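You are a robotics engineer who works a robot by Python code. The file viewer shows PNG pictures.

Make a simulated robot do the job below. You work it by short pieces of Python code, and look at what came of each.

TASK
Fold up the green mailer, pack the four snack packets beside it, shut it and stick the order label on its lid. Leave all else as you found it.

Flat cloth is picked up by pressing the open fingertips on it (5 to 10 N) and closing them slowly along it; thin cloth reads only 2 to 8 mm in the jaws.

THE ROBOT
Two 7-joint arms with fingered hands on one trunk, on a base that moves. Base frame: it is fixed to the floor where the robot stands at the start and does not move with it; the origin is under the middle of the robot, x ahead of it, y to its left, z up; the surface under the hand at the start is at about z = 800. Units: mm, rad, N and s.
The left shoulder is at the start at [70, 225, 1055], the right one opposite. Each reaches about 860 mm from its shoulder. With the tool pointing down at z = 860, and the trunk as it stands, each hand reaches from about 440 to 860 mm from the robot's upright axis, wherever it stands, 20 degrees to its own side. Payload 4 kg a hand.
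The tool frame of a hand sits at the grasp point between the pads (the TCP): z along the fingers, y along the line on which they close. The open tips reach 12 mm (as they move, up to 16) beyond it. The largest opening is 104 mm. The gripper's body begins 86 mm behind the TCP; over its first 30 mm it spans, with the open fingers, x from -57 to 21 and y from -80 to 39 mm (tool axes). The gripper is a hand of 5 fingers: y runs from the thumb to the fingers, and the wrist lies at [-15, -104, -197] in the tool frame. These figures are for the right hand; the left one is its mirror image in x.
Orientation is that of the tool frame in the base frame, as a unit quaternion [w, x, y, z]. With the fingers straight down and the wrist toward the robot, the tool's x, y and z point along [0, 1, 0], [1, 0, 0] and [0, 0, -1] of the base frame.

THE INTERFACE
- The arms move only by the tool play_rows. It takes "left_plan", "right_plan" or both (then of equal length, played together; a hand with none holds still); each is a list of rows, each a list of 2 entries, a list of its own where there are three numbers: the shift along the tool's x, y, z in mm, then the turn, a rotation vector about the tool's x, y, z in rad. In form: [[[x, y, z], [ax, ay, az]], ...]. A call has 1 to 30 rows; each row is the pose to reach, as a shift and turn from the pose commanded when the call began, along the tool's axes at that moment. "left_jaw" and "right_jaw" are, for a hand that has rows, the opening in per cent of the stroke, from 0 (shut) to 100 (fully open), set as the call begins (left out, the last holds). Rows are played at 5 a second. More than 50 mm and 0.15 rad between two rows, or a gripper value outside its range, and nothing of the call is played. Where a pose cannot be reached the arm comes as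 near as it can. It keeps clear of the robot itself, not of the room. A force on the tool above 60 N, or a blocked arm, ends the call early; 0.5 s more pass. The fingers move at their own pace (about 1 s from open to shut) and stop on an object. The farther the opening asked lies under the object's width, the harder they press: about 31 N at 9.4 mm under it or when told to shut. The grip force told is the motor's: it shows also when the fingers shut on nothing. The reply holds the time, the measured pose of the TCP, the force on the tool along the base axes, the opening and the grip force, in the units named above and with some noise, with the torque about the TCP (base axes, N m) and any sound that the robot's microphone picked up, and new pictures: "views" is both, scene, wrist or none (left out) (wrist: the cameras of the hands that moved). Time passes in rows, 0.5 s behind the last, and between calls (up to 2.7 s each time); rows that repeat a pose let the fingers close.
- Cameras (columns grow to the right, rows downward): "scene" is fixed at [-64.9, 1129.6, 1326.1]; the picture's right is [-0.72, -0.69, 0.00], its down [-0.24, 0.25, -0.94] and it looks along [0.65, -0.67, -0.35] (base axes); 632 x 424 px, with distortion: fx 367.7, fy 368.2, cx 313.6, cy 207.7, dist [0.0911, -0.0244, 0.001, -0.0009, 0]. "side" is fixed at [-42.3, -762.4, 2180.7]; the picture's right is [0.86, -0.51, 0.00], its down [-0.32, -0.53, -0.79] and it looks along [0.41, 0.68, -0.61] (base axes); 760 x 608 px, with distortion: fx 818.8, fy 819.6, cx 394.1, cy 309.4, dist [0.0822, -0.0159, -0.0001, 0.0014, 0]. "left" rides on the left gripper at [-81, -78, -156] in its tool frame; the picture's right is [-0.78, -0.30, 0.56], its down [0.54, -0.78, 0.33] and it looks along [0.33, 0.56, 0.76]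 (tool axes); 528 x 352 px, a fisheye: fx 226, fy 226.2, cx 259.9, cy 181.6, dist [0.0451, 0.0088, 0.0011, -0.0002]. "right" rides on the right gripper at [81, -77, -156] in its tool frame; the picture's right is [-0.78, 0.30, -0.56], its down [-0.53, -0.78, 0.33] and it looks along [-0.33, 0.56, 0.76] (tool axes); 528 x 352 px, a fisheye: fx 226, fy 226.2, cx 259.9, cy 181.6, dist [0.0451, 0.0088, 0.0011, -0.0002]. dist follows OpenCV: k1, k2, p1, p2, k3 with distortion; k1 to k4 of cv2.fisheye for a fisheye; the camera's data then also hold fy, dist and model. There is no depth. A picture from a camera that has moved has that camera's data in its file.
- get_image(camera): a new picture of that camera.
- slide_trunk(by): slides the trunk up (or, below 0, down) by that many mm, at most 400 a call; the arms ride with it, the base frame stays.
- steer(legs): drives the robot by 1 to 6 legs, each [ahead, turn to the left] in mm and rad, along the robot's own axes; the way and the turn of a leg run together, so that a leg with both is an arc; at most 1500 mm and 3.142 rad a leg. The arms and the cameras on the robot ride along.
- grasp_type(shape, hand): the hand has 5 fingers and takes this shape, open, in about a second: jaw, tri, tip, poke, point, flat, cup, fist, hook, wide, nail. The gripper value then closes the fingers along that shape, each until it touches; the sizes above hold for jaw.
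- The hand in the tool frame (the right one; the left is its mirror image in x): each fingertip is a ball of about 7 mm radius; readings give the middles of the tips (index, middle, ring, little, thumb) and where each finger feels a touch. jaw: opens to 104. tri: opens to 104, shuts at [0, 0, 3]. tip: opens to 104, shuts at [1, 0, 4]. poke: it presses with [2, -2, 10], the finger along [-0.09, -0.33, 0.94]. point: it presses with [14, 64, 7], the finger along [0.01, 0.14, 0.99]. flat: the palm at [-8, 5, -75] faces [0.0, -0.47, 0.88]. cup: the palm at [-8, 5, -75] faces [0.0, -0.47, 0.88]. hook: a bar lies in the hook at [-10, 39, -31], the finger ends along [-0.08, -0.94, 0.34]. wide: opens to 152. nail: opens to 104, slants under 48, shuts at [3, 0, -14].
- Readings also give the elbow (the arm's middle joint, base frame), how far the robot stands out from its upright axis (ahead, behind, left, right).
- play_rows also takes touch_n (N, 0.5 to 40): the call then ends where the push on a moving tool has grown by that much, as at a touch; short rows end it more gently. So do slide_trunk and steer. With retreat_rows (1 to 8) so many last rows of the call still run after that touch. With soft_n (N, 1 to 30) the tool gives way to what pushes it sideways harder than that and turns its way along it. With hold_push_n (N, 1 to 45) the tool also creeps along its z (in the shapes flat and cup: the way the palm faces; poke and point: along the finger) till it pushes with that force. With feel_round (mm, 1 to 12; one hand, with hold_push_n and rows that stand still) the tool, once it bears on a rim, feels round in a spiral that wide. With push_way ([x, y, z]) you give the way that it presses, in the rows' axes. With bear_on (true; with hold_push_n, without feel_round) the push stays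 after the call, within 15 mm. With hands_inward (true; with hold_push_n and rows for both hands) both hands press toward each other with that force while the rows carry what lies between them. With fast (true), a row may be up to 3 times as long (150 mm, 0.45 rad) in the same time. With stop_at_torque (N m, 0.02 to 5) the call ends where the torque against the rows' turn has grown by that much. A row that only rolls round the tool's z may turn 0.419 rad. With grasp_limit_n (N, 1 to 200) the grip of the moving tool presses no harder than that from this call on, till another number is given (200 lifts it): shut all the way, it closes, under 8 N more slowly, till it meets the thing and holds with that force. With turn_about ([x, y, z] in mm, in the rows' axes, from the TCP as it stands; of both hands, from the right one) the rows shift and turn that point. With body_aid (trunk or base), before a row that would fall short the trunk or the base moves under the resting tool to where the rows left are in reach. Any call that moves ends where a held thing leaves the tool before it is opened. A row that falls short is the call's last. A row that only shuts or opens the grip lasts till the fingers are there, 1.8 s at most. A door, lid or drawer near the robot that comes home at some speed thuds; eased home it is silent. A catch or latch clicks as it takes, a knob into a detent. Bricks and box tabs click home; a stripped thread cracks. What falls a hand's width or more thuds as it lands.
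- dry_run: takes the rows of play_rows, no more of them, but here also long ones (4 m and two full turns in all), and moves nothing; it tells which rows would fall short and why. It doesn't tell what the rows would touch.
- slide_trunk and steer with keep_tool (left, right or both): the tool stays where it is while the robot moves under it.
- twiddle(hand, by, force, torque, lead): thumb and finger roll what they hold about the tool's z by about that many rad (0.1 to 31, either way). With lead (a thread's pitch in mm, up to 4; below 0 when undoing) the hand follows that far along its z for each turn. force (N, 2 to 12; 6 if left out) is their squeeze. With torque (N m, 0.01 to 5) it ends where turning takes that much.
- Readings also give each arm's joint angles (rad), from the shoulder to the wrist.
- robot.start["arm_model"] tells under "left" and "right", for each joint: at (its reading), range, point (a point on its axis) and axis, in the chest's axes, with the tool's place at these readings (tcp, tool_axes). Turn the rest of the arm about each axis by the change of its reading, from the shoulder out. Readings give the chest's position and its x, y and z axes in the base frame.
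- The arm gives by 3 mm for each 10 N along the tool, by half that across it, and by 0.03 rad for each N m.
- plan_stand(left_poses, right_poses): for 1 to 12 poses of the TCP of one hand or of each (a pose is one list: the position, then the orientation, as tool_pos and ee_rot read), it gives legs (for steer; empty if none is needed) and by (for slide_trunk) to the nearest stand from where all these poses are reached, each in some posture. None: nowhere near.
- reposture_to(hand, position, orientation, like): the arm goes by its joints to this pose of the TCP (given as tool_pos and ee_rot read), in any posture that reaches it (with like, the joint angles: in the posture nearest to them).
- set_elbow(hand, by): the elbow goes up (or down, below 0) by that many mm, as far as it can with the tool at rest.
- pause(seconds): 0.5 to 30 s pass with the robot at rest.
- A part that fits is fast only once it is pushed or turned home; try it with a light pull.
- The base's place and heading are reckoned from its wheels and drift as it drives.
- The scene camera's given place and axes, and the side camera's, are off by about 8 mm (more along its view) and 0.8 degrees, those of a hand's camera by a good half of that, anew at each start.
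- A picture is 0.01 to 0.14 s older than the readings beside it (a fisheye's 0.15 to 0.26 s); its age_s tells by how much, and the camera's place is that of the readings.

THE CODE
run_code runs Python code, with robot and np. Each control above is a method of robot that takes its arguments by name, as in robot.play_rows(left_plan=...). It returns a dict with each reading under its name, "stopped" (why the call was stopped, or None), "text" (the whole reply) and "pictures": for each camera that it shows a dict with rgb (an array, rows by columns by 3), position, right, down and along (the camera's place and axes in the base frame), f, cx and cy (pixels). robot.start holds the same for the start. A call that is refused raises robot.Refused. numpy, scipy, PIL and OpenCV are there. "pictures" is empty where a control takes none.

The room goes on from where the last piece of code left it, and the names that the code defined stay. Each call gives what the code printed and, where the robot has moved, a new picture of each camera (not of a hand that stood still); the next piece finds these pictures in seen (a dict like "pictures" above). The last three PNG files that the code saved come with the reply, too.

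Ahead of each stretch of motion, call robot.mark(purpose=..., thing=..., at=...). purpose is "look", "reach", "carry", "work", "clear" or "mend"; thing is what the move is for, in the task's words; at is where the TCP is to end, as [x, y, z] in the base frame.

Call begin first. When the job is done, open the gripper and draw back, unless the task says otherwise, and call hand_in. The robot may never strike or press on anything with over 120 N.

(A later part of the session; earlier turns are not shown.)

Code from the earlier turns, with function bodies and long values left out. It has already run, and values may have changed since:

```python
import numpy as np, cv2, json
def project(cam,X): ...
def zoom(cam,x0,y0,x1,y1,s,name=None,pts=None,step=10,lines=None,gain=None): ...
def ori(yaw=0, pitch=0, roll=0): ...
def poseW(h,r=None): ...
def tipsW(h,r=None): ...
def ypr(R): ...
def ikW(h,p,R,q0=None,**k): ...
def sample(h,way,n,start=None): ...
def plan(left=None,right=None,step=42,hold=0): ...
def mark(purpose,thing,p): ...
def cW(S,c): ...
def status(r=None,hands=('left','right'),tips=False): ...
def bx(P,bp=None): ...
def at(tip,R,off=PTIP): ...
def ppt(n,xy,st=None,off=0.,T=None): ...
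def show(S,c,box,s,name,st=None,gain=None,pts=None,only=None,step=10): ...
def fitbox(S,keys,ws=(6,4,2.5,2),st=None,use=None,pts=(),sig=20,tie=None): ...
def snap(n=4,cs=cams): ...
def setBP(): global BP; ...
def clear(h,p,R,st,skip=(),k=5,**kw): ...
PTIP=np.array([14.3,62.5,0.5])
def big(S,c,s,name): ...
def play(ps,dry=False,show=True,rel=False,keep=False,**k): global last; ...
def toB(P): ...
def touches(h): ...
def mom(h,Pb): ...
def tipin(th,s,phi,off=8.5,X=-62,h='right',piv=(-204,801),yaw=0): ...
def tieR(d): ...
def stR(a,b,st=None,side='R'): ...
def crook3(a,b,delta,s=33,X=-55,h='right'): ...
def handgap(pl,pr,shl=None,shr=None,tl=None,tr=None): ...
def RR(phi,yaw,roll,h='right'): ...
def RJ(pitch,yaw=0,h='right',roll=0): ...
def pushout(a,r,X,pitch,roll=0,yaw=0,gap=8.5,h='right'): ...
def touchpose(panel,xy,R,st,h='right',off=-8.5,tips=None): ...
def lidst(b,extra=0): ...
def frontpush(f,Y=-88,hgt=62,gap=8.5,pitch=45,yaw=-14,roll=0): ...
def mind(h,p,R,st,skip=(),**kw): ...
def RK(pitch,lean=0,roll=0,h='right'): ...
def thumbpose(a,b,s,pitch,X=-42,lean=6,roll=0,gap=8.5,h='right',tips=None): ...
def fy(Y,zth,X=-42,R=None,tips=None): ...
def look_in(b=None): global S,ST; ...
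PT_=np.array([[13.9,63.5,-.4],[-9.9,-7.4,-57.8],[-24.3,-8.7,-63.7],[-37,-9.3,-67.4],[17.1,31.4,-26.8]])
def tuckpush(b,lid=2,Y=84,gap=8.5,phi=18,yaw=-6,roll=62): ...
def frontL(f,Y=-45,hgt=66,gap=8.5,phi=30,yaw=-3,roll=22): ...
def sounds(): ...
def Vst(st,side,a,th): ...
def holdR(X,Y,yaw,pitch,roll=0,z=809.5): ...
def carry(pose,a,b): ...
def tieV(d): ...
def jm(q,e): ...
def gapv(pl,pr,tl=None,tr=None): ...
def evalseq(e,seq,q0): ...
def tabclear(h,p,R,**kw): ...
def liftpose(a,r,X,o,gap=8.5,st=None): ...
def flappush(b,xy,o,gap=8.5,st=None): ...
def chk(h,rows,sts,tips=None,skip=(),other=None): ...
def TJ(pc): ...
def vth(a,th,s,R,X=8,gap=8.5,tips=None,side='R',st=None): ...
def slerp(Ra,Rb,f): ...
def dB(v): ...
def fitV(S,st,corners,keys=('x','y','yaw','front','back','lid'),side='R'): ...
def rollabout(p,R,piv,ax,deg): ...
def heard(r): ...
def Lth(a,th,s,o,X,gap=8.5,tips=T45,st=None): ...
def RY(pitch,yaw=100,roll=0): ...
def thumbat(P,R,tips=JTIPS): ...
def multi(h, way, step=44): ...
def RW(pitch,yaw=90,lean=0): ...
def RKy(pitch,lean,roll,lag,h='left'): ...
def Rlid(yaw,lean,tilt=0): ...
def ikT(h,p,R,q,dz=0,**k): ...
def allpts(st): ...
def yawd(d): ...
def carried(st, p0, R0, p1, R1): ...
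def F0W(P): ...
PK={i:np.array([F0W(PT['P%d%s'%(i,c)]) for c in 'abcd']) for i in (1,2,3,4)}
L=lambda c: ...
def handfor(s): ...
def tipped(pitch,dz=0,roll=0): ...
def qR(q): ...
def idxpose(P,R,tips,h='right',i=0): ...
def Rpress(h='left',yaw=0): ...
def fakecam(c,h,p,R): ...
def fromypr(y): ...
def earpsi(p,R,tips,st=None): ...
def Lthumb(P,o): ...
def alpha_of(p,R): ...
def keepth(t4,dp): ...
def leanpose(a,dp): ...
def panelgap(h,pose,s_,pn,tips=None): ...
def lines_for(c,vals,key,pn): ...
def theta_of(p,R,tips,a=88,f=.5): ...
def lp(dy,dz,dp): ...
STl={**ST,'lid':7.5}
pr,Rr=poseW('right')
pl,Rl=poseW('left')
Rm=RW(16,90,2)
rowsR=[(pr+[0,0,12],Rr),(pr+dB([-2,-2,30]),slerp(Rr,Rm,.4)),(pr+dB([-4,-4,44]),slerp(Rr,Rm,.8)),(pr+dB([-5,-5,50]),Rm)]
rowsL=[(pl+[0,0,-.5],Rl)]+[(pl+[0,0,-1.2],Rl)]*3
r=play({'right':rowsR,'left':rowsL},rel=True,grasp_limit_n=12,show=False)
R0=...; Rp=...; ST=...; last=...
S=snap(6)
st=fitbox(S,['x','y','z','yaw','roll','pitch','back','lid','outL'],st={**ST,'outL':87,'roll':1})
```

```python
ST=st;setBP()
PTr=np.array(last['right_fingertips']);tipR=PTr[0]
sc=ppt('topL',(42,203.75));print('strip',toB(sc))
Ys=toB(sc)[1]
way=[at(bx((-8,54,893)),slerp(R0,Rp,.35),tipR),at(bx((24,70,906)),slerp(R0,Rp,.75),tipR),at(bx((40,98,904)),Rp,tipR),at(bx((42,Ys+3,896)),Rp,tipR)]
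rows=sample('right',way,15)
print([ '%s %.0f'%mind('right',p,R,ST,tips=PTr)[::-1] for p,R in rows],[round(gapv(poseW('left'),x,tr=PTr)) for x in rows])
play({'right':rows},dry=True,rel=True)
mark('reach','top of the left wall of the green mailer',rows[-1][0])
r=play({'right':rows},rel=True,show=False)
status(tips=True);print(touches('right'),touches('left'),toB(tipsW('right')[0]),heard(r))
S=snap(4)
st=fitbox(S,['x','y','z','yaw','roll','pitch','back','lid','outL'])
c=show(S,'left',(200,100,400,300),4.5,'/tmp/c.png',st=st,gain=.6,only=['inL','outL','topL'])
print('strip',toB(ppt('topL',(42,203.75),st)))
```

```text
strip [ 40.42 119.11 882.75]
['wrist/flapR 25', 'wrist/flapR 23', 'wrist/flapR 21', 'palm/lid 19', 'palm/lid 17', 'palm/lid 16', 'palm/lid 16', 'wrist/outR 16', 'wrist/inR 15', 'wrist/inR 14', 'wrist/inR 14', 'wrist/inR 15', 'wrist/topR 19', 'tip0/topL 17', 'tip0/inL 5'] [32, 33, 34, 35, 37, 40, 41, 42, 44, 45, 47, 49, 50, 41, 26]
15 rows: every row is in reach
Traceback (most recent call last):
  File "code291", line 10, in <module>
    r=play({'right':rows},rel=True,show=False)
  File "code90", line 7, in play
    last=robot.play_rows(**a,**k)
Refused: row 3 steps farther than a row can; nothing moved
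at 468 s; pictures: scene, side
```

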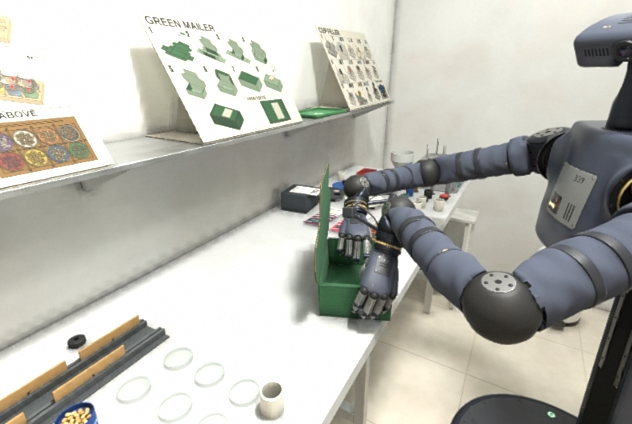

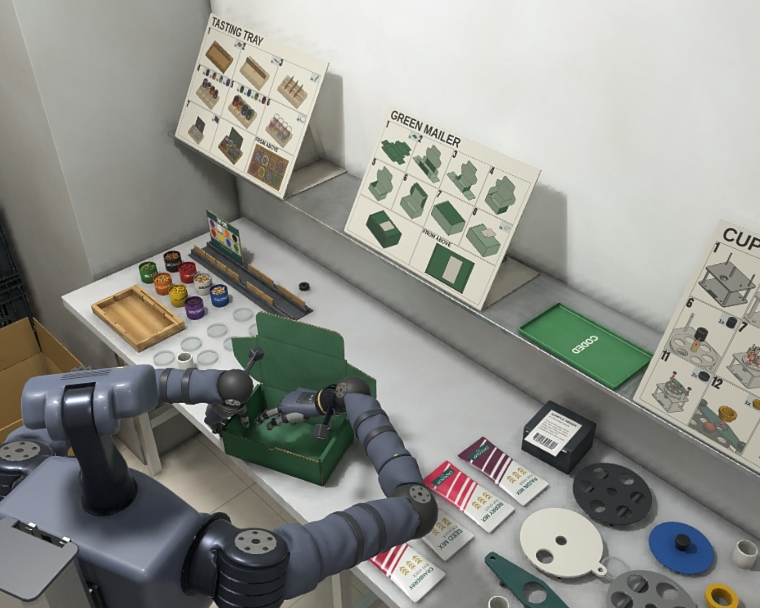

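```python
rows=plan(right=way,step=44)['right'];print(len(rows))
r=play({'right':rows},rel=True,show=False)
status(tips=True);print(touches('right'),touches('left'),toB(tipsW('right')[0]),heard(r))
S=snap(4)
st=fitbox(S,['x','y','z','yaw','roll','pitch','back','lid','outL'])
c=show(S,'left',(200,100,400,300),4.5,'/tmp/c.png',st=st,gain=.6,only=['inL','outL','topL'])
print('strip',toB(ppt('topL',(42,203.75),st)))
```

```text
19
t 472.6 stopped: None {'left_touch': [[-6.8, 3.1, 5.3], [10.6, 2.9, 4.7], None, None, [0.5, -7.2, 3.0]]}
  left jaw p [-145.    69.   832.6] ypr [108.6 -11.5 -18. ] F [-0.2  0.1 -1. ] w 6.5 g 8.4 q [ 1.24  0.5  -1.4   1.79  0.86 -1.96  2.81]
    tips [[-141.1, 78.2, 829.2], [-139.9, 57.4, 832.6]]
  right point p [-153.1   43.   912.6] ypr [ 44.5 -28.7  89.8] F [0.  0.1 0.2] w 0.2 g 0.1 q [ 1.2   0.48 -1.54  1.52  2.39 -0.35  0.78]
    tips [[-108.2, 86.2, 894.9], [-109.4, 48.5, 914.4]]
{} {0: [2.5, 124.0, 829.1], 1: [-14.3, 124.3, 824.4], 4: [-6.0, 114.6, 831.1]} [ 34.73 123.49 894.87] []
{'x': -92.3, 'y': -43.2, 'z': 801.6, 'yaw': 22.8, 'roll': 0.1, 'pitch': -0.2, 'back': 87.5, 'lid': 3.2, 'outL': 86.6} med res 0.27
  edges {'base': 46, 'front': 49, 'back': 13, 'lid': 15, 'tuck': 63, 'flapL': 54, 'earFL': 6, 'outL': 46, 'topL': 8, 'flapR': 34, 'earFR': 1, 'earBR': 6, 'outR': 12, 'earBL': 9, 'topR': 6, 'inR': 6}
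strip [ 41.72 119.31 881.17]
at 473 s; pictures: scene, right, side, c.png
```

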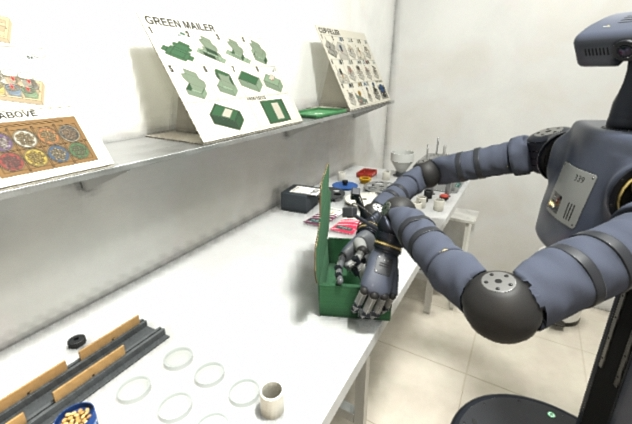

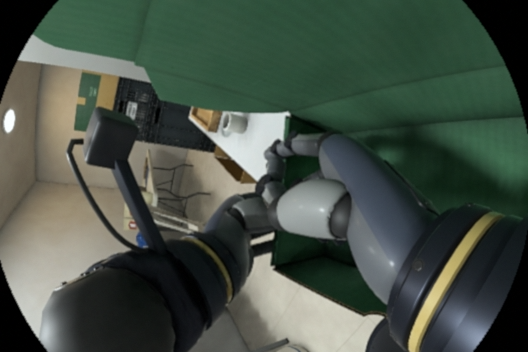

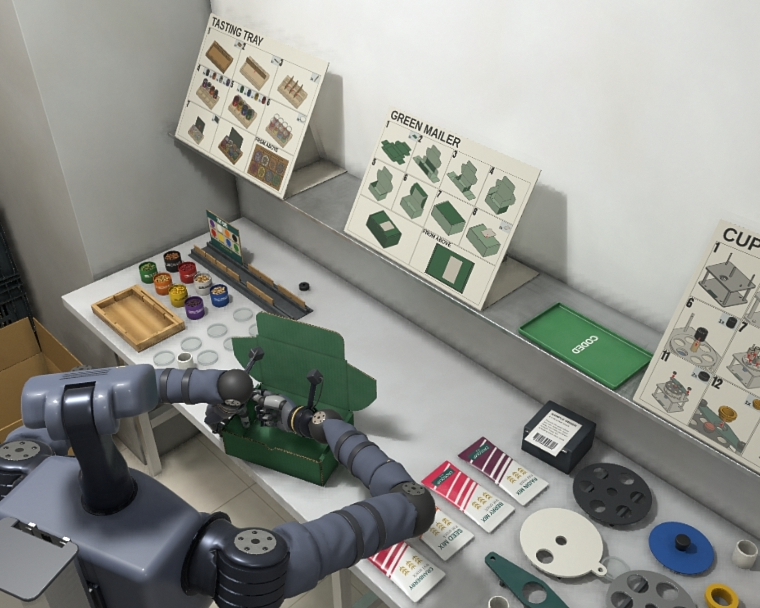

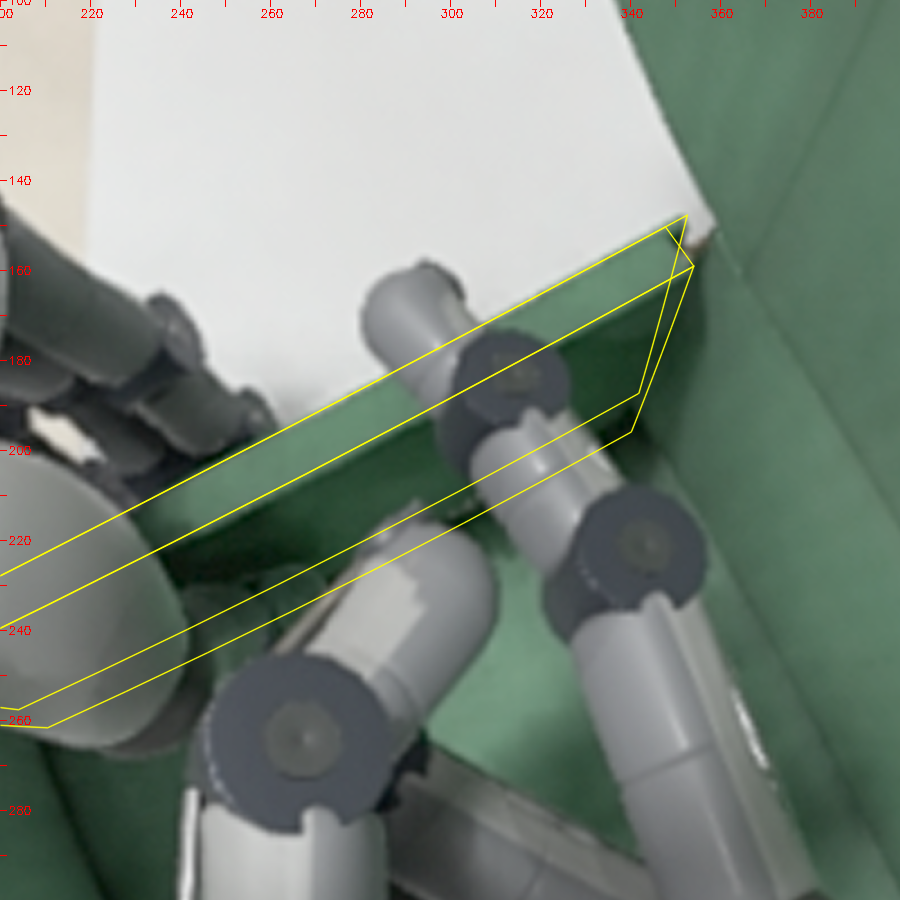

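```python
p,R=poseW('right')
rows=[(p+dB([0,-.5,-4]),R),(p+dB([0,-1,-7]),R)]+[(p+dB([0,-1,-8]),R)]*9
mark('work','left inner wall of the green mailer (press tabs home)',rows[-1][0])
r=play({'right':rows},rel=True,hold_push_n=21,push_way=[float(v) for v in R.T@[0,0,-1]],bear_on=True,show=False)
status(tips=True);print(touches('right'),touches('left'),toB(tipsW('right')[0]),heard(r))
```

```text
t 475.3 stopped: None {'left_mean force': [-0.01, 1.51, -0.44], 'left_touch': [[-6.1, 3.7, 5.3], [9.7, 3.0, 5.2], [27.4, 1.6, 1.0], None, [-0.2, -7.3, 1.3]], 'right_mean force': [-0.44, -2.23, 18.78], 'right_still pressing with': 21, 'right_touch': [[11.9, 62.4, -5.7], None, None, None, None], 'heard': 'click, click'}
  left jaw p [-146.4   68.4  832. ] ypr [108.5 -11.5 -18.1] F [-0.   2.4 -0.9] w 4.3 g 11.8 q [ 1.24  0.5  -1.4   1.78  0.86 -1.96  2.81]
    tips [[-142.5, 77.5, 828.6], [-142.7, 56.4, 831.6]]
  right point p [-154.2   42.8  897.3] ypr [ 44.3 -25.5  90.1] F [-1.3 -2.4 24. ] w 0.2 g 0.1 q [ 1.11  0.46 -1.47  1.49  2.37 -0.36  0.67]
    tips [[-109.6, 85.6, 886.1], [-110.6, 47.9, 900.9]]
{0: [34.7, 118.5, 881.2]} {0: [0.3, 124.6, 828.2], 1: [-14.8, 124.2, 823.6], 2: [-33.0, 124.0, 822.4], 4: [-7.4, 114.8, 832.3]} [ 33.21 123.49 886.11] ['heard: click, click']
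at 475 s; pictures: scene, right, side
```

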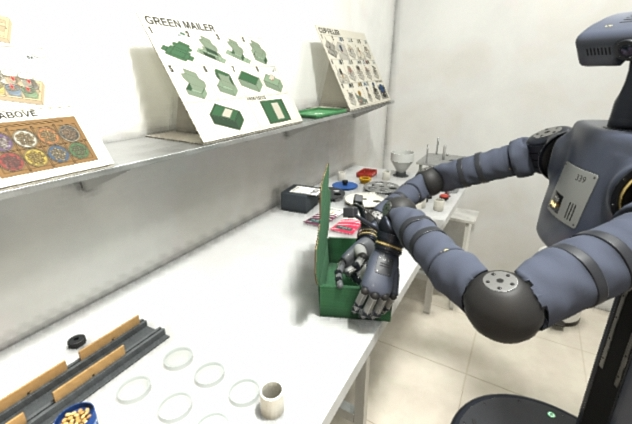

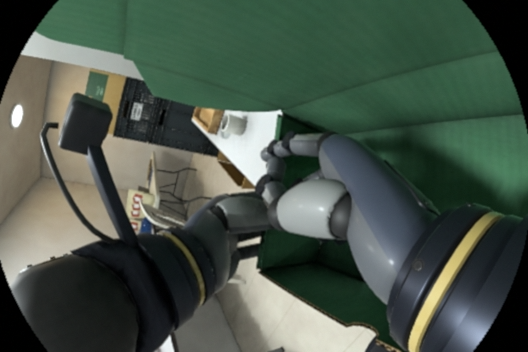

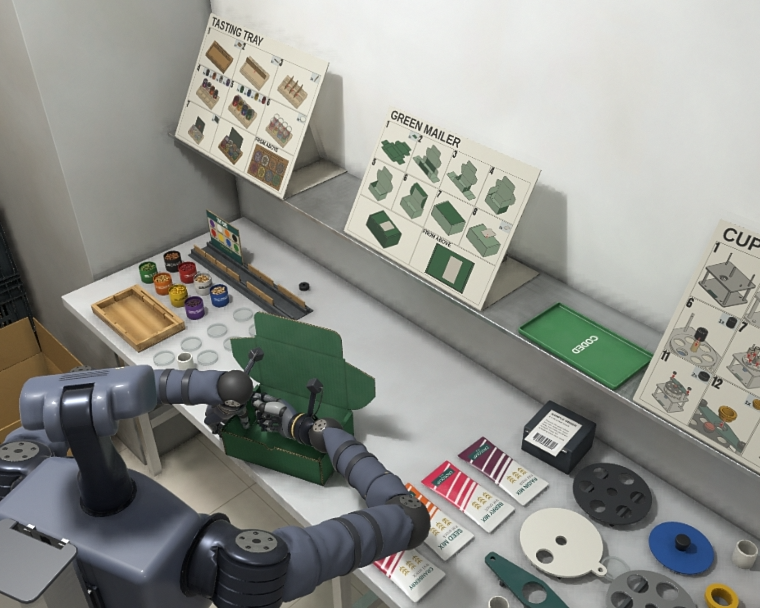

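```python
p,R=poseW('right')
rows=[(p+dB([0,0,10]),R),(p+dB([-1,-6,24]),R),(p+dB([-3,-18,34]),R)]
mark('clear','left wall of the green mailer',rows[-1][0])
r=play({'right':rows},rel=True,show=False)
status(tips=True);print(touches('right'),touches('left'),toB(tipsW('right')[0]),heard(r))
S=snap(6)
st=fitbox(S,['x','y','yaw','back','lid','outL','front'],st={**ST,'z':801.3,'roll':0,'pitch':0,'outL':88})
c=show(S,'left',(200,100,400,300),4.5,'/tmp/c.png',st=st,gain=.6,only=['inL','outL','topL'])
cam=cW(S,'side')
zoom(S['side'],335,385,605,608,4.5,'/tmp/a.png',lines=[project(cam,np.r_[PK[i],PK[i][:1]]) for i in (1,2,3,4)]);
print({i:np.round(PK[i]).tolist() for i in (1,2,3,4)})
```

```text
t 476.4 stopped: None {'left_touch': [[-5.2, -2.8, 3.1], [12.2, 0.4, 4.9], [29.1, 2.9, 1.0], [41.8, 3.2, -10.9], [1.2, -12.0, 3.7]], 'right_touch': [[-3.2, 76.0, -9.2], None, None, None, None]}
  left jaw p [-143.    66.   833.7] ypr [107.9 -11.7 -17.9] F [ 3.4 -6.1  0.5] w 5.4 g 12.2 q [ 1.24  0.49 -1.4   1.79  0.86 -1.96  2.81]
    tips [[-137.0, 70.2, 833.1], [-137.6, 49.6, 833.8]]
  right point p [-148.7   28.3  920.1] ypr [ 45.3 -28.   90.6] F [-2.5  5.2  2.3] w 96.1 g 0.0 q [ 1.18  0.52 -1.49  1.54  2.37 -0.39  0.76]
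    tips [[-100.2, 70.7, 887.6], [-105.0, 34.0, 922.0]]
{0: [38.9, 102.3, 881.5]} {0: [0.5, 115.2, 832.9], 1: [-15.3, 118.3, 825.4], 2: [-32.3, 122.1, 823.4], 3: [-47.8, 125.3, 830.6], 4: [-6.3, 106.2, 832.3]} [ 35.99 106.15 887.58] []
{'x': -111.6, 'y': -59.5, 'yaw': 11.4, 'back': 86.8, 'lid': 3.3, 'outL': 88.6, 'front': 85.3} med res 0.23
  edges {'base': 52, 'front': 42, 'lid': 7, 'tuck': 72, 'flapL': 56, 'earFL': 12, 'outL': 41, 'topL': 6, 'flapR': 31, 'outR': 4, 'back': 8, 'earBL': 9}
{1: [[-90.0, -329.0, 805.0], [-87.0, -518.0, 806.0], [-172.0, -518.0, 807.0], [-176.0, -330.0, 806.0]], 2: [[20.0, -309.0, 806.0], [20.0, -497.0, 804.0], [-66.0, -496.0, 805.0], [-66.0, -308.0, 806.0]], 3: [[127.0, -323.0, 806.0], [134.0, -511.0, 803.0], [47.0, -513.0, 804.0], [40.0, -325.0, 806.0]], 4: [[237.0, -331.0, 807.0], [237.0, -519.0, 804.0], [150.0, -517.0, 804.0], [151.0, -330.0, 807.0]]}
at 476 s; pictures: scene, right, left, side, c.png, a.png
```

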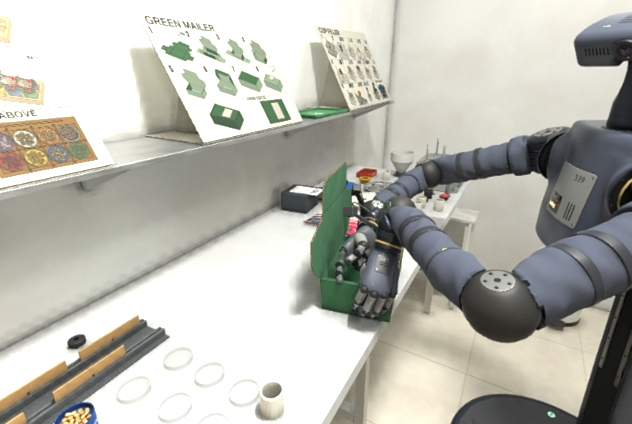

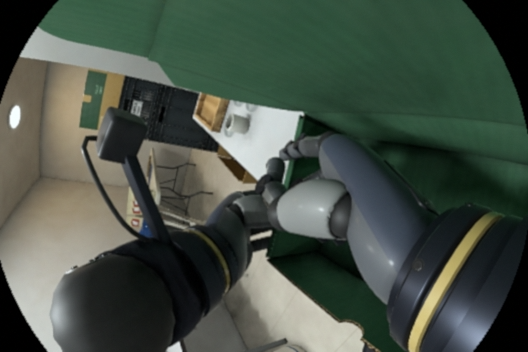

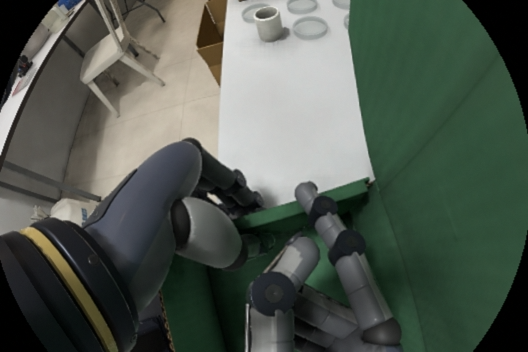

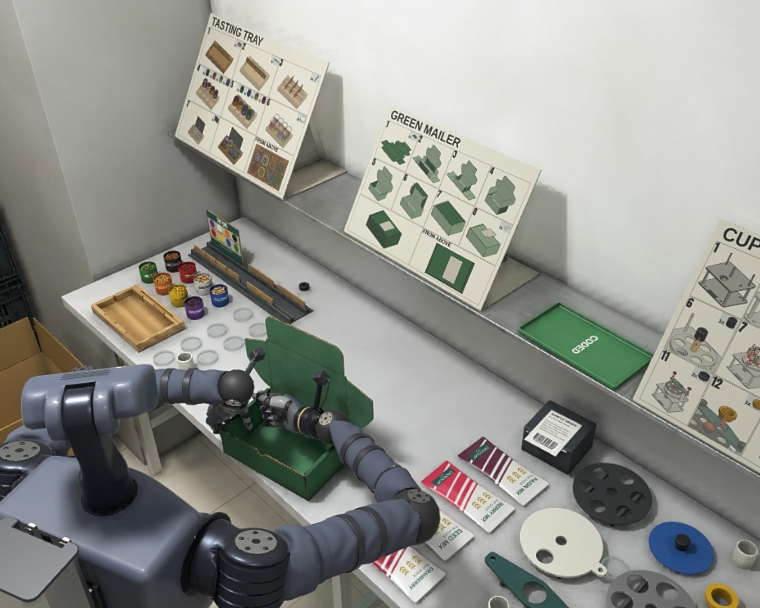

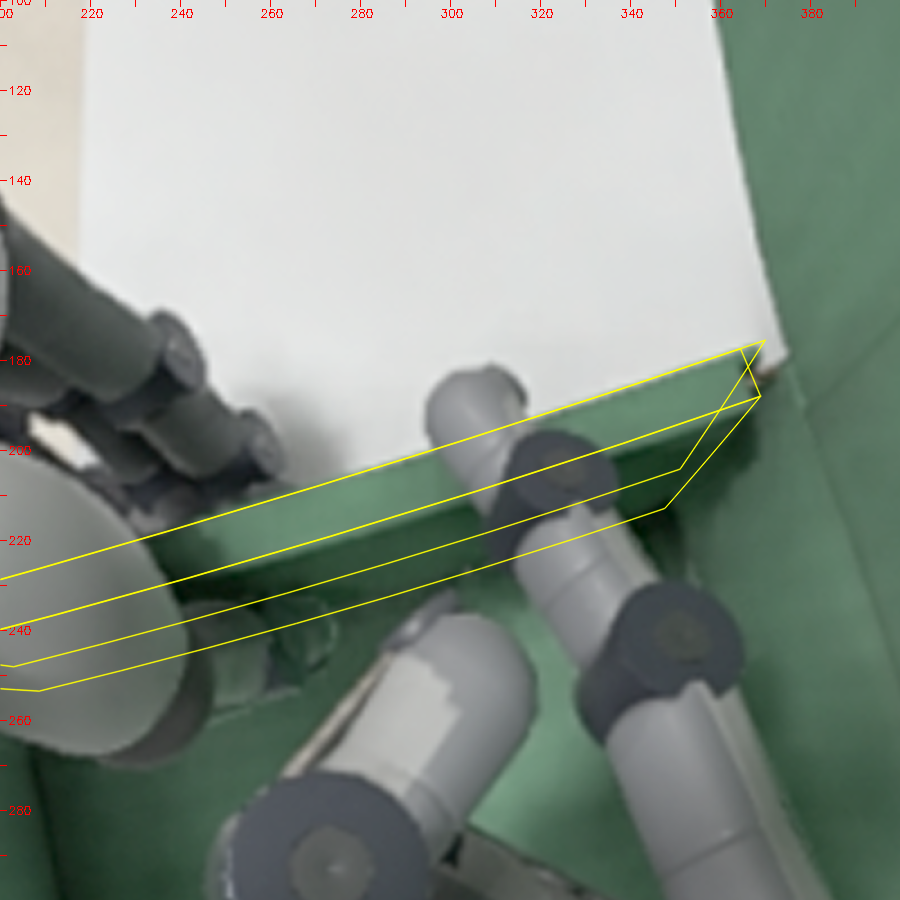

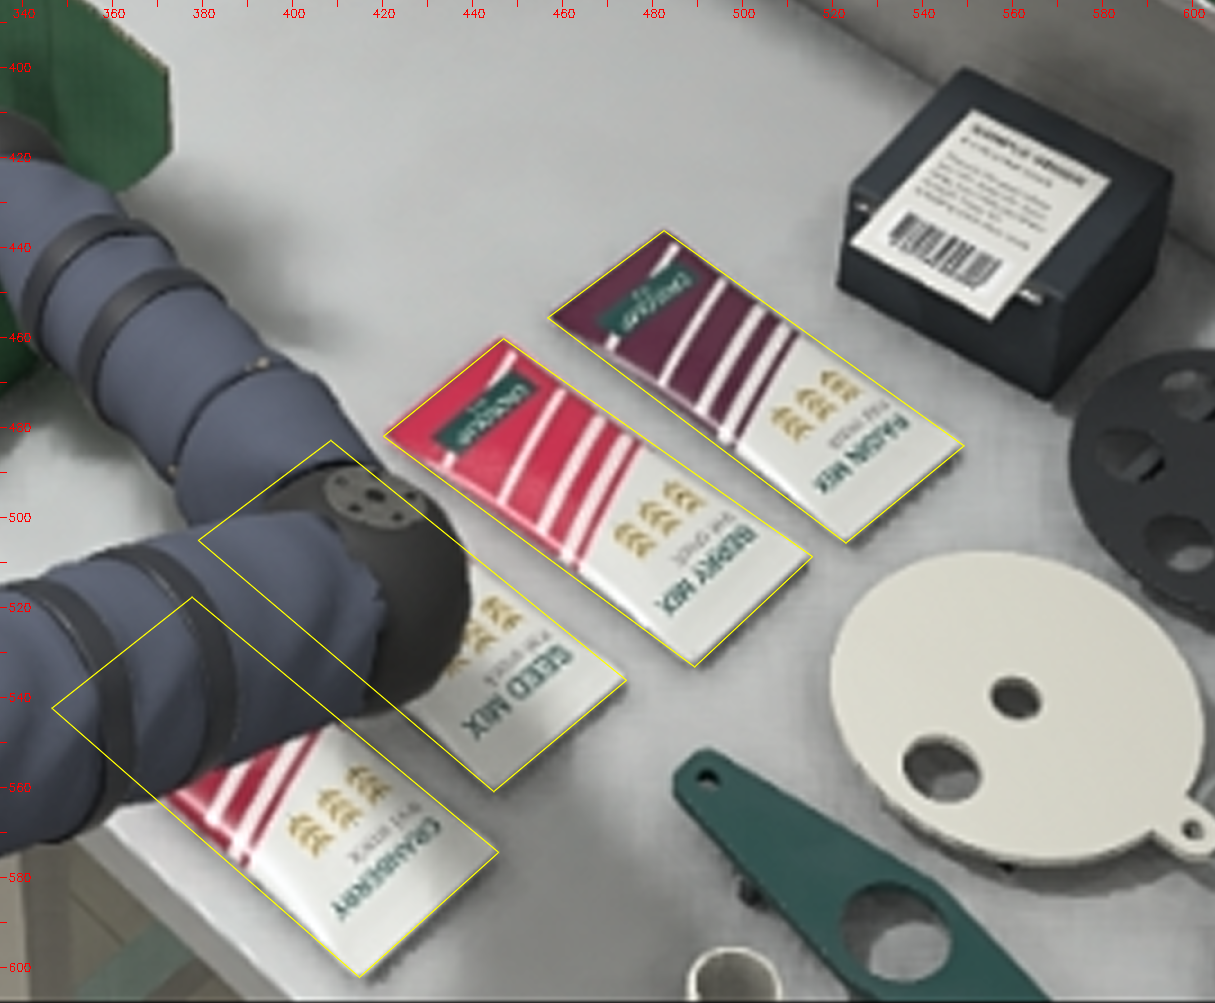

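```python
print(last['text'])
ST=st;setBP()
print(toB(tipsW('right')).round(1),toB(tipsW('left')).round(1),touches('right'),touches('left'))
zoom(S['scene'],300,220,410,330,8,'/tmp/a.png',gain=.7)
zoom(S['right'],230,100,360,240,7,'/tmp/b.png',gain=.7);
```

```text
clock: 476.4
left_tool_pos: [335.7, 558.8, 833.7]
left_ee_rot: [0.177, -0.288, 0.94, -0.054]
left_contact_force: [4.8, -5.1, 0.5]
left_moment: [0.04, 0.05, -0.22]
left_width: 5.4
left_gripper_force: 12.2
left_shape: jaw
left_fingertips: [[-6.6, 2.2, 2.3], [10.2, 4.8, 3.2], [27.9, 7.8, 0.7], [41.7, 6.9, -12.3], [1.0, -17.0, 3.3]]
left_touch: [[-5.2, -2.8, 3.1], [12.2, 0.4, 4.9], [29.1, 2.9, 1.0], [41.8, 3.2, -10.9], [1.2, -12.0, 3.7]]
left_joint angles: [1.237, 0.494, -1.4, 1.789, 0.859, -1.957, 2.81]
left_elbow: [47.6, 630.9, 1017.9]
right_tool_pos: [339.5, 520.8, 920.1]
right_ee_rot: [0.71, -0.345, -0.613, -0.017]
right_contact_force: [-3.7, 4.4, 2.3]
right_moment: [0.29, 0.05, 0.38]
right_width: 96.1
right_gripper_force: 0.0
right_shape: point
right_fingertips: [[1.5, 72.0, -4.5], [-10.3, -6.6, -57.8], [-25.2, -10.5, -63.0], [-36.6, -10.0, -66.6], [18.3, 29.8, -26.8]]
right_touch: [[-3.2, 76.0, -9.2], -, -, -, -]
right_joint angles: [1.175, 0.518, -1.492, 1.545, 2.37, -0.394, 0.759]
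right_elbow: [467.7, 32.5, 997.2]
right joints allow a turn about the tool's z of: [1.92, -1.92]
trunk travel left (down, up): [-607.0, 333.0]
robot x, y, heading: [-34.5, 129.4, 0.615]
stands out: [605.0, 270.0, 429.0, 440.0]
chest position: [-32.3, 132.0, 1111.8]
chest axes: [[0.8153, 0.5791, -0.0001], [-0.5791, 0.8153, 0.0], [0.0001, 0.0001, 1.0]]
[[ 36.9 125.4 887.6]
 [  4.1  39.3 913.5]
 [ -1.8  29.3 902.2]
 [ -4.   23.7 891.8]
 [ 24.9  90.3 922. ]] [[  0.8 132.1 833.1]
 [-15.  131.7 826.7]
 [-32.8 132.  823.1]
 [-49.9 130.8 831.2]
 [ -3.9 112.  833.8]] {0: [40.5, 122.3, 881.5]} {0: [0.3, 126.9, 832.9], 1: [-15.8, 126.8, 825.4], 2: [-33.2, 126.9, 823.4], 3: [-49.1, 126.9, 830.6], 4: [-4.5, 116.8, 832.3]}
at 476 s; pictures: a.png, b.png
```

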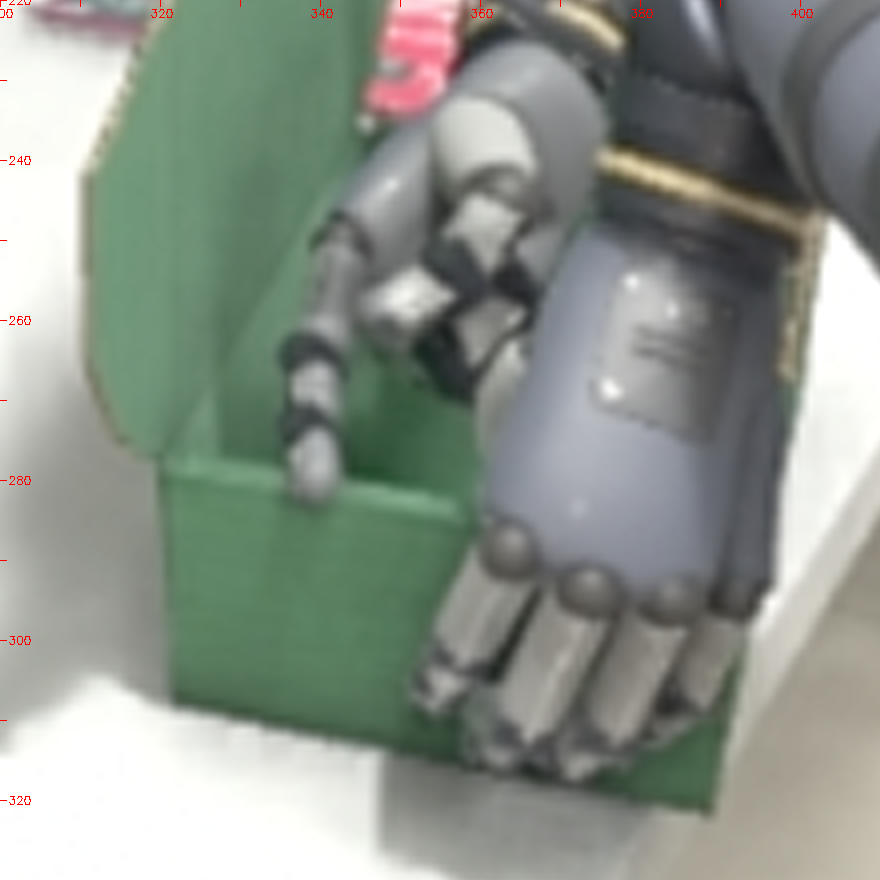

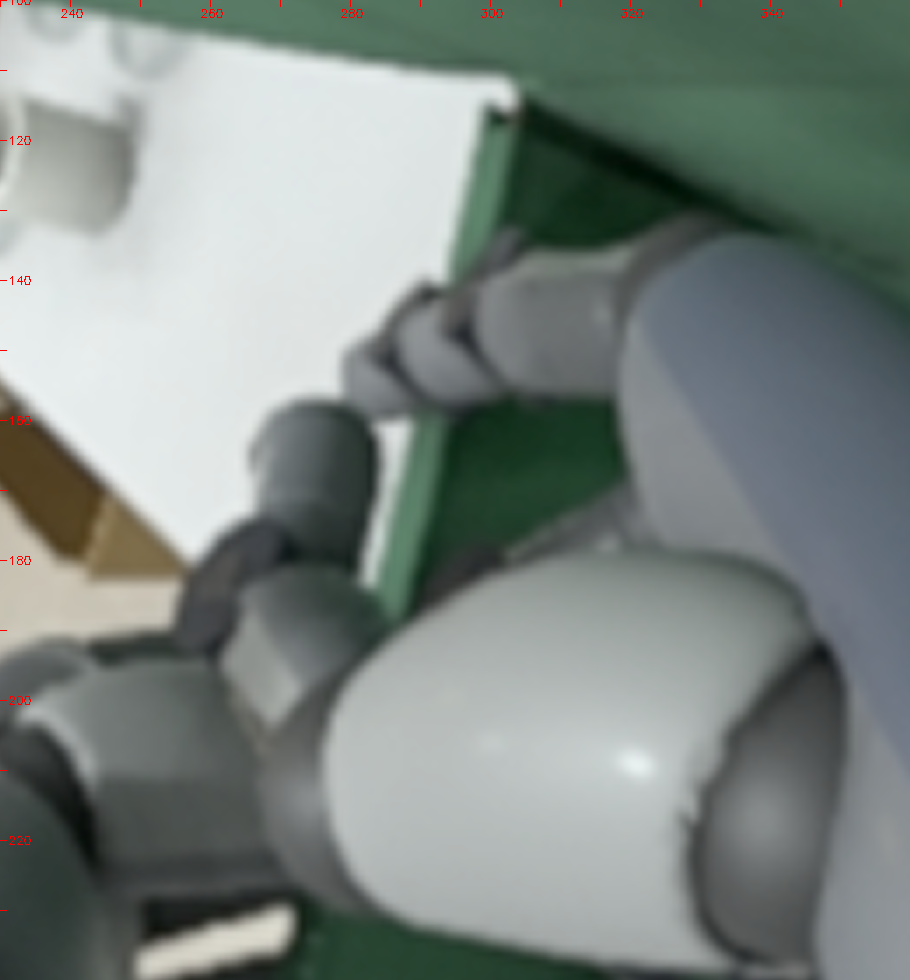

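```python
p,R=poseW('right')
rows=[(p+dB([0,4,10]),R),(p+dB([0,5,20]),R),(p+dB([0,4,28]),R)]
print([round(gapv(poseW('left'),x)) for x in rows],[mind('right',*x,ST) for x in rows])
mark('mend','left wall of the green mailer (free the finger)',rows[-1][0])
r=play({'right':rows},rel=True,show=False)
status(tips=True);print(touches('right'),touches('left'),toB(tipsW('right')[0]),heard(r),last['right_fingertips'])
S=snap(6)
st=fitbox(S,['x','y','yaw','back','lid','outL','front'],st={**ST,'yaw':14,'x':-108,'y':-54},ws=(10,6,4,2.5,2))
c=show(S,'left',(200,100,400,300),4.5,'/tmp/c.png',st=st,gain=.6,only=['inL','outL','topL'])
a=show(S,'side',(190,310,390,510),4.5,'/tmp/a.png',st=st,gain=.7)
```

```text
[28, 24, 21] [(np.float64(9.530439974406203), 'cam/tuck'), (np.float64(9.478725569486773), 'cam/tuck'), (np.float64(9.4373540455512), 'cam/tuck')]
t 477.5 stopped: None {'left_touch': [[-6.2, 2.9, 5.1], [10.1, 1.9, 4.5], None, None, [-0.8, -8.2, 2.0]]}
  left jaw p [-144.6   69.3  832.5] ypr [108.6 -11.5 -18. ] F [ 0.8 -0.2 -0.1] w 5.5 g 8.4 q [ 1.24  0.5  -1.4   1.79  0.86 -1.96  2.81]
    tips [[-139.9, 78.3, 828.8], [-138.6, 57.7, 832.6]]
  right point p [-146.2   30.5  943.8] ypr [ 44.4 -28.6  89.9] F [-0.7  0.6  0.2] w 96.1 g 0.1 q [ 1.26  0.53 -1.54  1.58  2.35 -0.37  0.86]
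    tips [[-103.2, 73.1, 925.9], [-102.5, 35.9, 945.6]]
{} {0: [0.2, 135.9, 829.0], 1: [-15.1, 132.1, 824.9], 4: [-4.5, 124.6, 832.5]} [ 34.46 128.26 925.9 ] [] [[13.3, 61.7, 0.2], [-10.3, -6.6, -57.8], [-25.2, -10.5, -63.0], [-36.6, -10.0, -66.6], [18.3, 29.8, -26.8]]
{'x': -86.1, 'y': -39.8, 'yaw': 25.4, 'back': 87.4, 'lid': 3.0, 'outL': 88.4, 'front': 82.3} med res 0.23
  edges {'base': 50, 'front': 38, 'back': 11, 'lid': 18, 'tuck': 54, 'flapL': 53, 'earFL': 8, 'outL': 45, 'flapR': 34, 'earBR': 4, 'outR': 7, 'earBL': 9, 'earFR': 1, 'topR': 5, 'inR': 5, 'topL': 10}
at 477 s; pictures: scene, right, left, side, c.png, a.png
```

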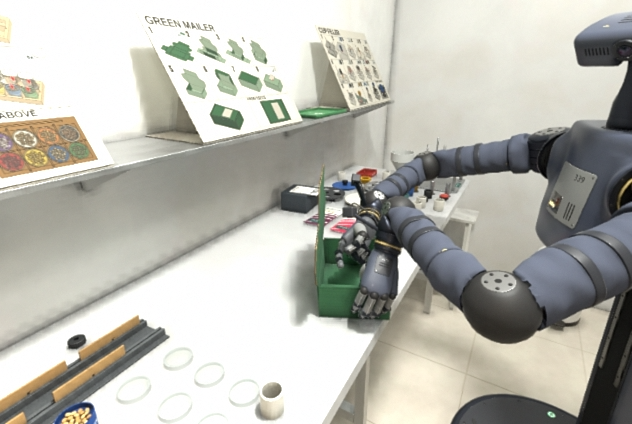

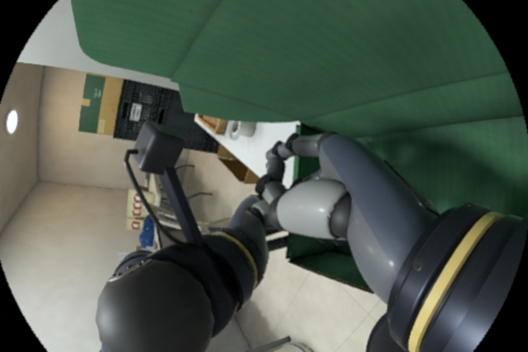

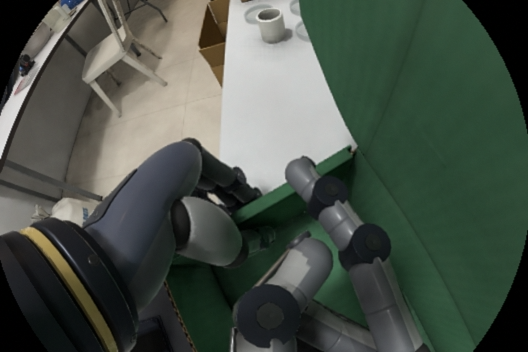

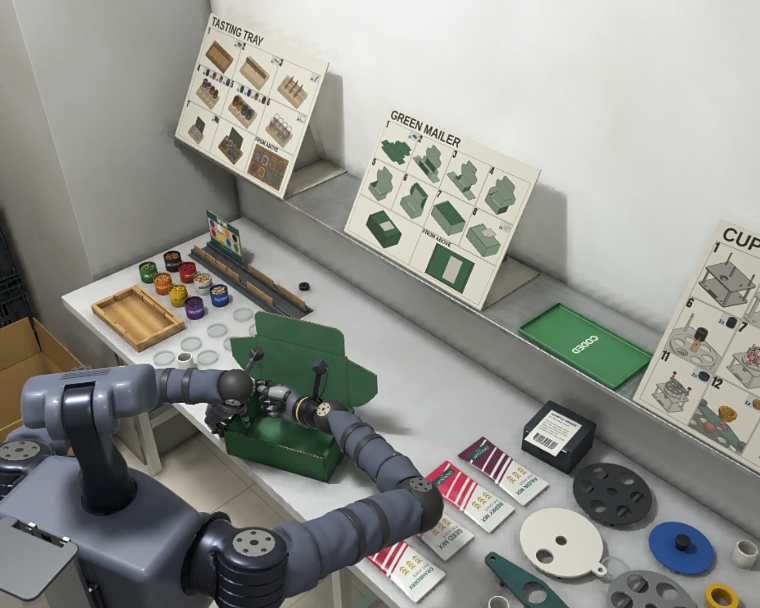

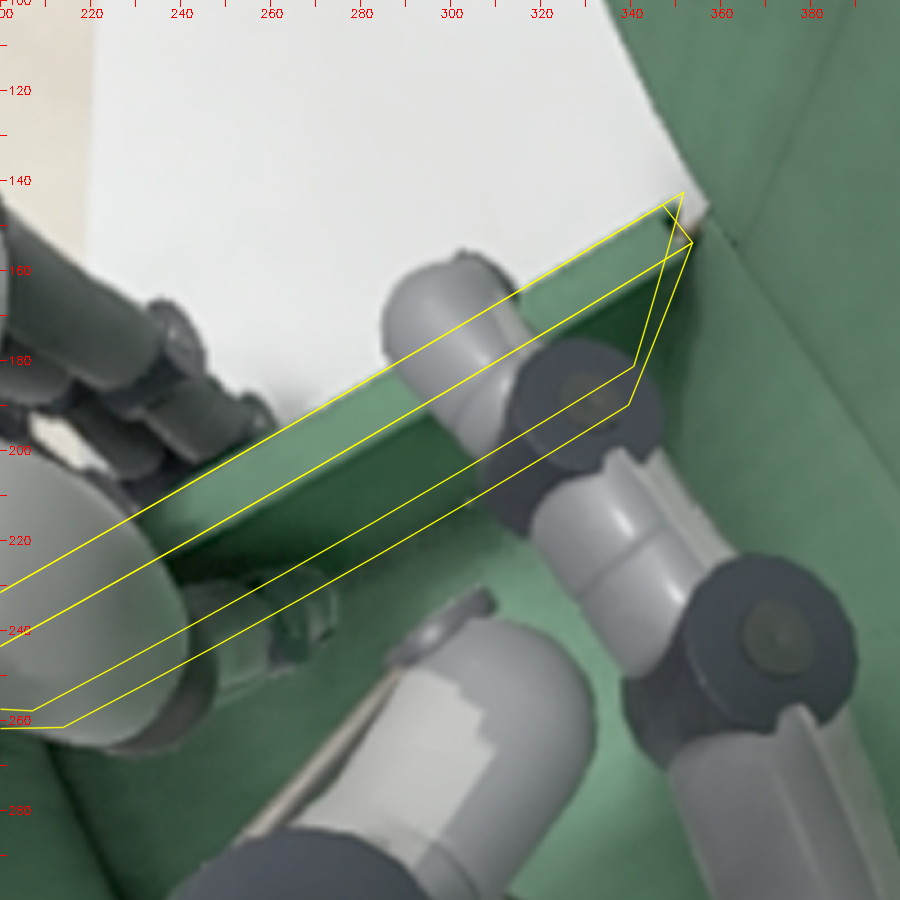

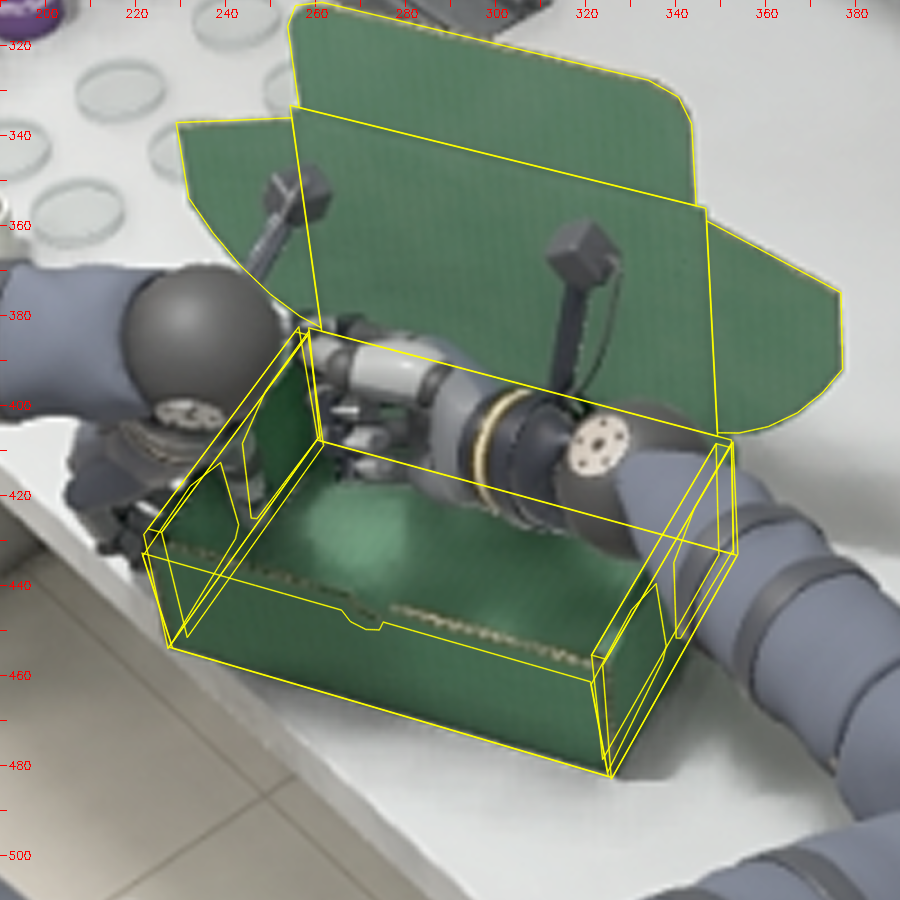

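```python
ST={**st,'front':89};setBP()
PTr=np.array(last['right_fingertips'])
def pkpose(i,z,dy=5,dx=0):
    c=np.array(PK[i]).mean(0);d=(np.array(PK[i])[0]-np.array(PK[i])[1])+(np.array(PK[i])[3]-np.array(PK[i])[2])
    yaw=np.degrees(np.arctan2(d[1],d[0]))-90;R=ori(yaw)
    return np.array([c[0],c[1],z])+R[:,0]*dy+R[:,1]*dx,R
for i in (1,2,3,4):
    p,R=pkpose(i,812);q,e,m,pts=ikW('right',p,R,q0=[.8,.5,-.8,1.6,1.,-1,0]);print(i,p.round(0),ypr(R).round(1),q.round(2),round(e,1),pts[3].round(0))
p0,R0=poseW('right');pe,Re=pkpose(1,885);print(toB(p0))
way=[(bx((-38,50,958)),slerp(R0,Re,.12)),(bx((-65,-40,972)),slerp(R0,Re,.4)),(bx((-120,-190,955)),slerp(R0,Re,.75)),(pe,Re)]
pl,Rl=poseW('left')
ps=plan(right=way,left=[(pl+dB([26,0,0]),Rl)],step=46)
chk('right',ps['right'],ST,tips=PTr)
play(ps,dry=True,rel=True)
```

```text
1 [-132. -419.  812.] [ 1. -0.  0.] [ 0.1   1.38 -0.49  2.48  0.5  -1.37  1.43] 0.0 [-320. -733. 1041.]
2 [ -23. -397.  812.] [-0.2 -0.   0. ] [ 0.5   1.14 -0.67  2.12  0.6  -1.39  1.17] 0.0 [-273. -686.  989.]
3 [  87. -413.  812.] [ 2.1 -0.   0. ] [ 0.69  1.   -0.68  1.7   0.68 -1.25  0.84] 0.0 [-238. -647.  976.]
4 [ 194. -419.  812.] [-0.1 -0.   0. ] [ 0.92  0.76 -0.69  1.16  0.66 -1.16  0.57] 0.0 [-187. -572.  975.]
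[-24.15  89.34 943.8 ]
0 [ 28.  93. 931.] jm 0.55 f0/lid 38 hands 31 (97, 258)
1 [ 21.  66. 939.] jm 0.62 f0/lid 46 hands 38 (115, 286)
2 [ 13.  36. 945.] jm 0.60 f0/lid 55 hands 49 (129, 317)
3 [  6.   5. 950.] jm 0.44 f0/lid 63 hands 61 (143, 348)
4 [ -2. -27. 954.] jm 0.31 f0/lid 71 hands 77 (147, 380)
5 [-12. -62. 955.] jm 0.20 f3/outR 81 hands 99 (148, 417)
6 [ -23. -100.  954.] jm 0.10 tip0/inR 66 hands 128 (147, 457)
7 [ -36. -141.  951.] jm 0.01 tip0/topR 65 hands 160 (144, 500)
8 [ -52. -183.  947.] jm -0.00 tip0/outR 84 hands 180 (140, 530)
9 [ -71. -225.  940.] jm -0.00 tip0/outR 113 hands 192 (133, 554)
10 [ -92. -264.  926.] jm -0.00 tip0/outR 143 hands 205 (119, 580)
11 [-115. -299.  908.] jm -0.00 tip0/outR 176 hands 222 (101, 607)
12 [-132. -324.  893.] jm -0.24 thtip/outR 199 hands 238 (86, 628)
13 [-142. -336.  885.] jm -0.55 thtip/outR 212 hands 248 (78, 639)
[ 2.4   1.5  -2.57  2.51  0.81 -1.35  1.5 ]
14 rows: right hand would fall short: row 13, 14 (row 13: joint 4 at its end (1 is at the shoulder); short by 12.0 mm and 0.017 rad; the last pose is in reach with the trunk moved by 100.0 mm; with body_aid the robot looks for a place from which the rows are in reach)
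at 477 s; pictures: scene, side
```

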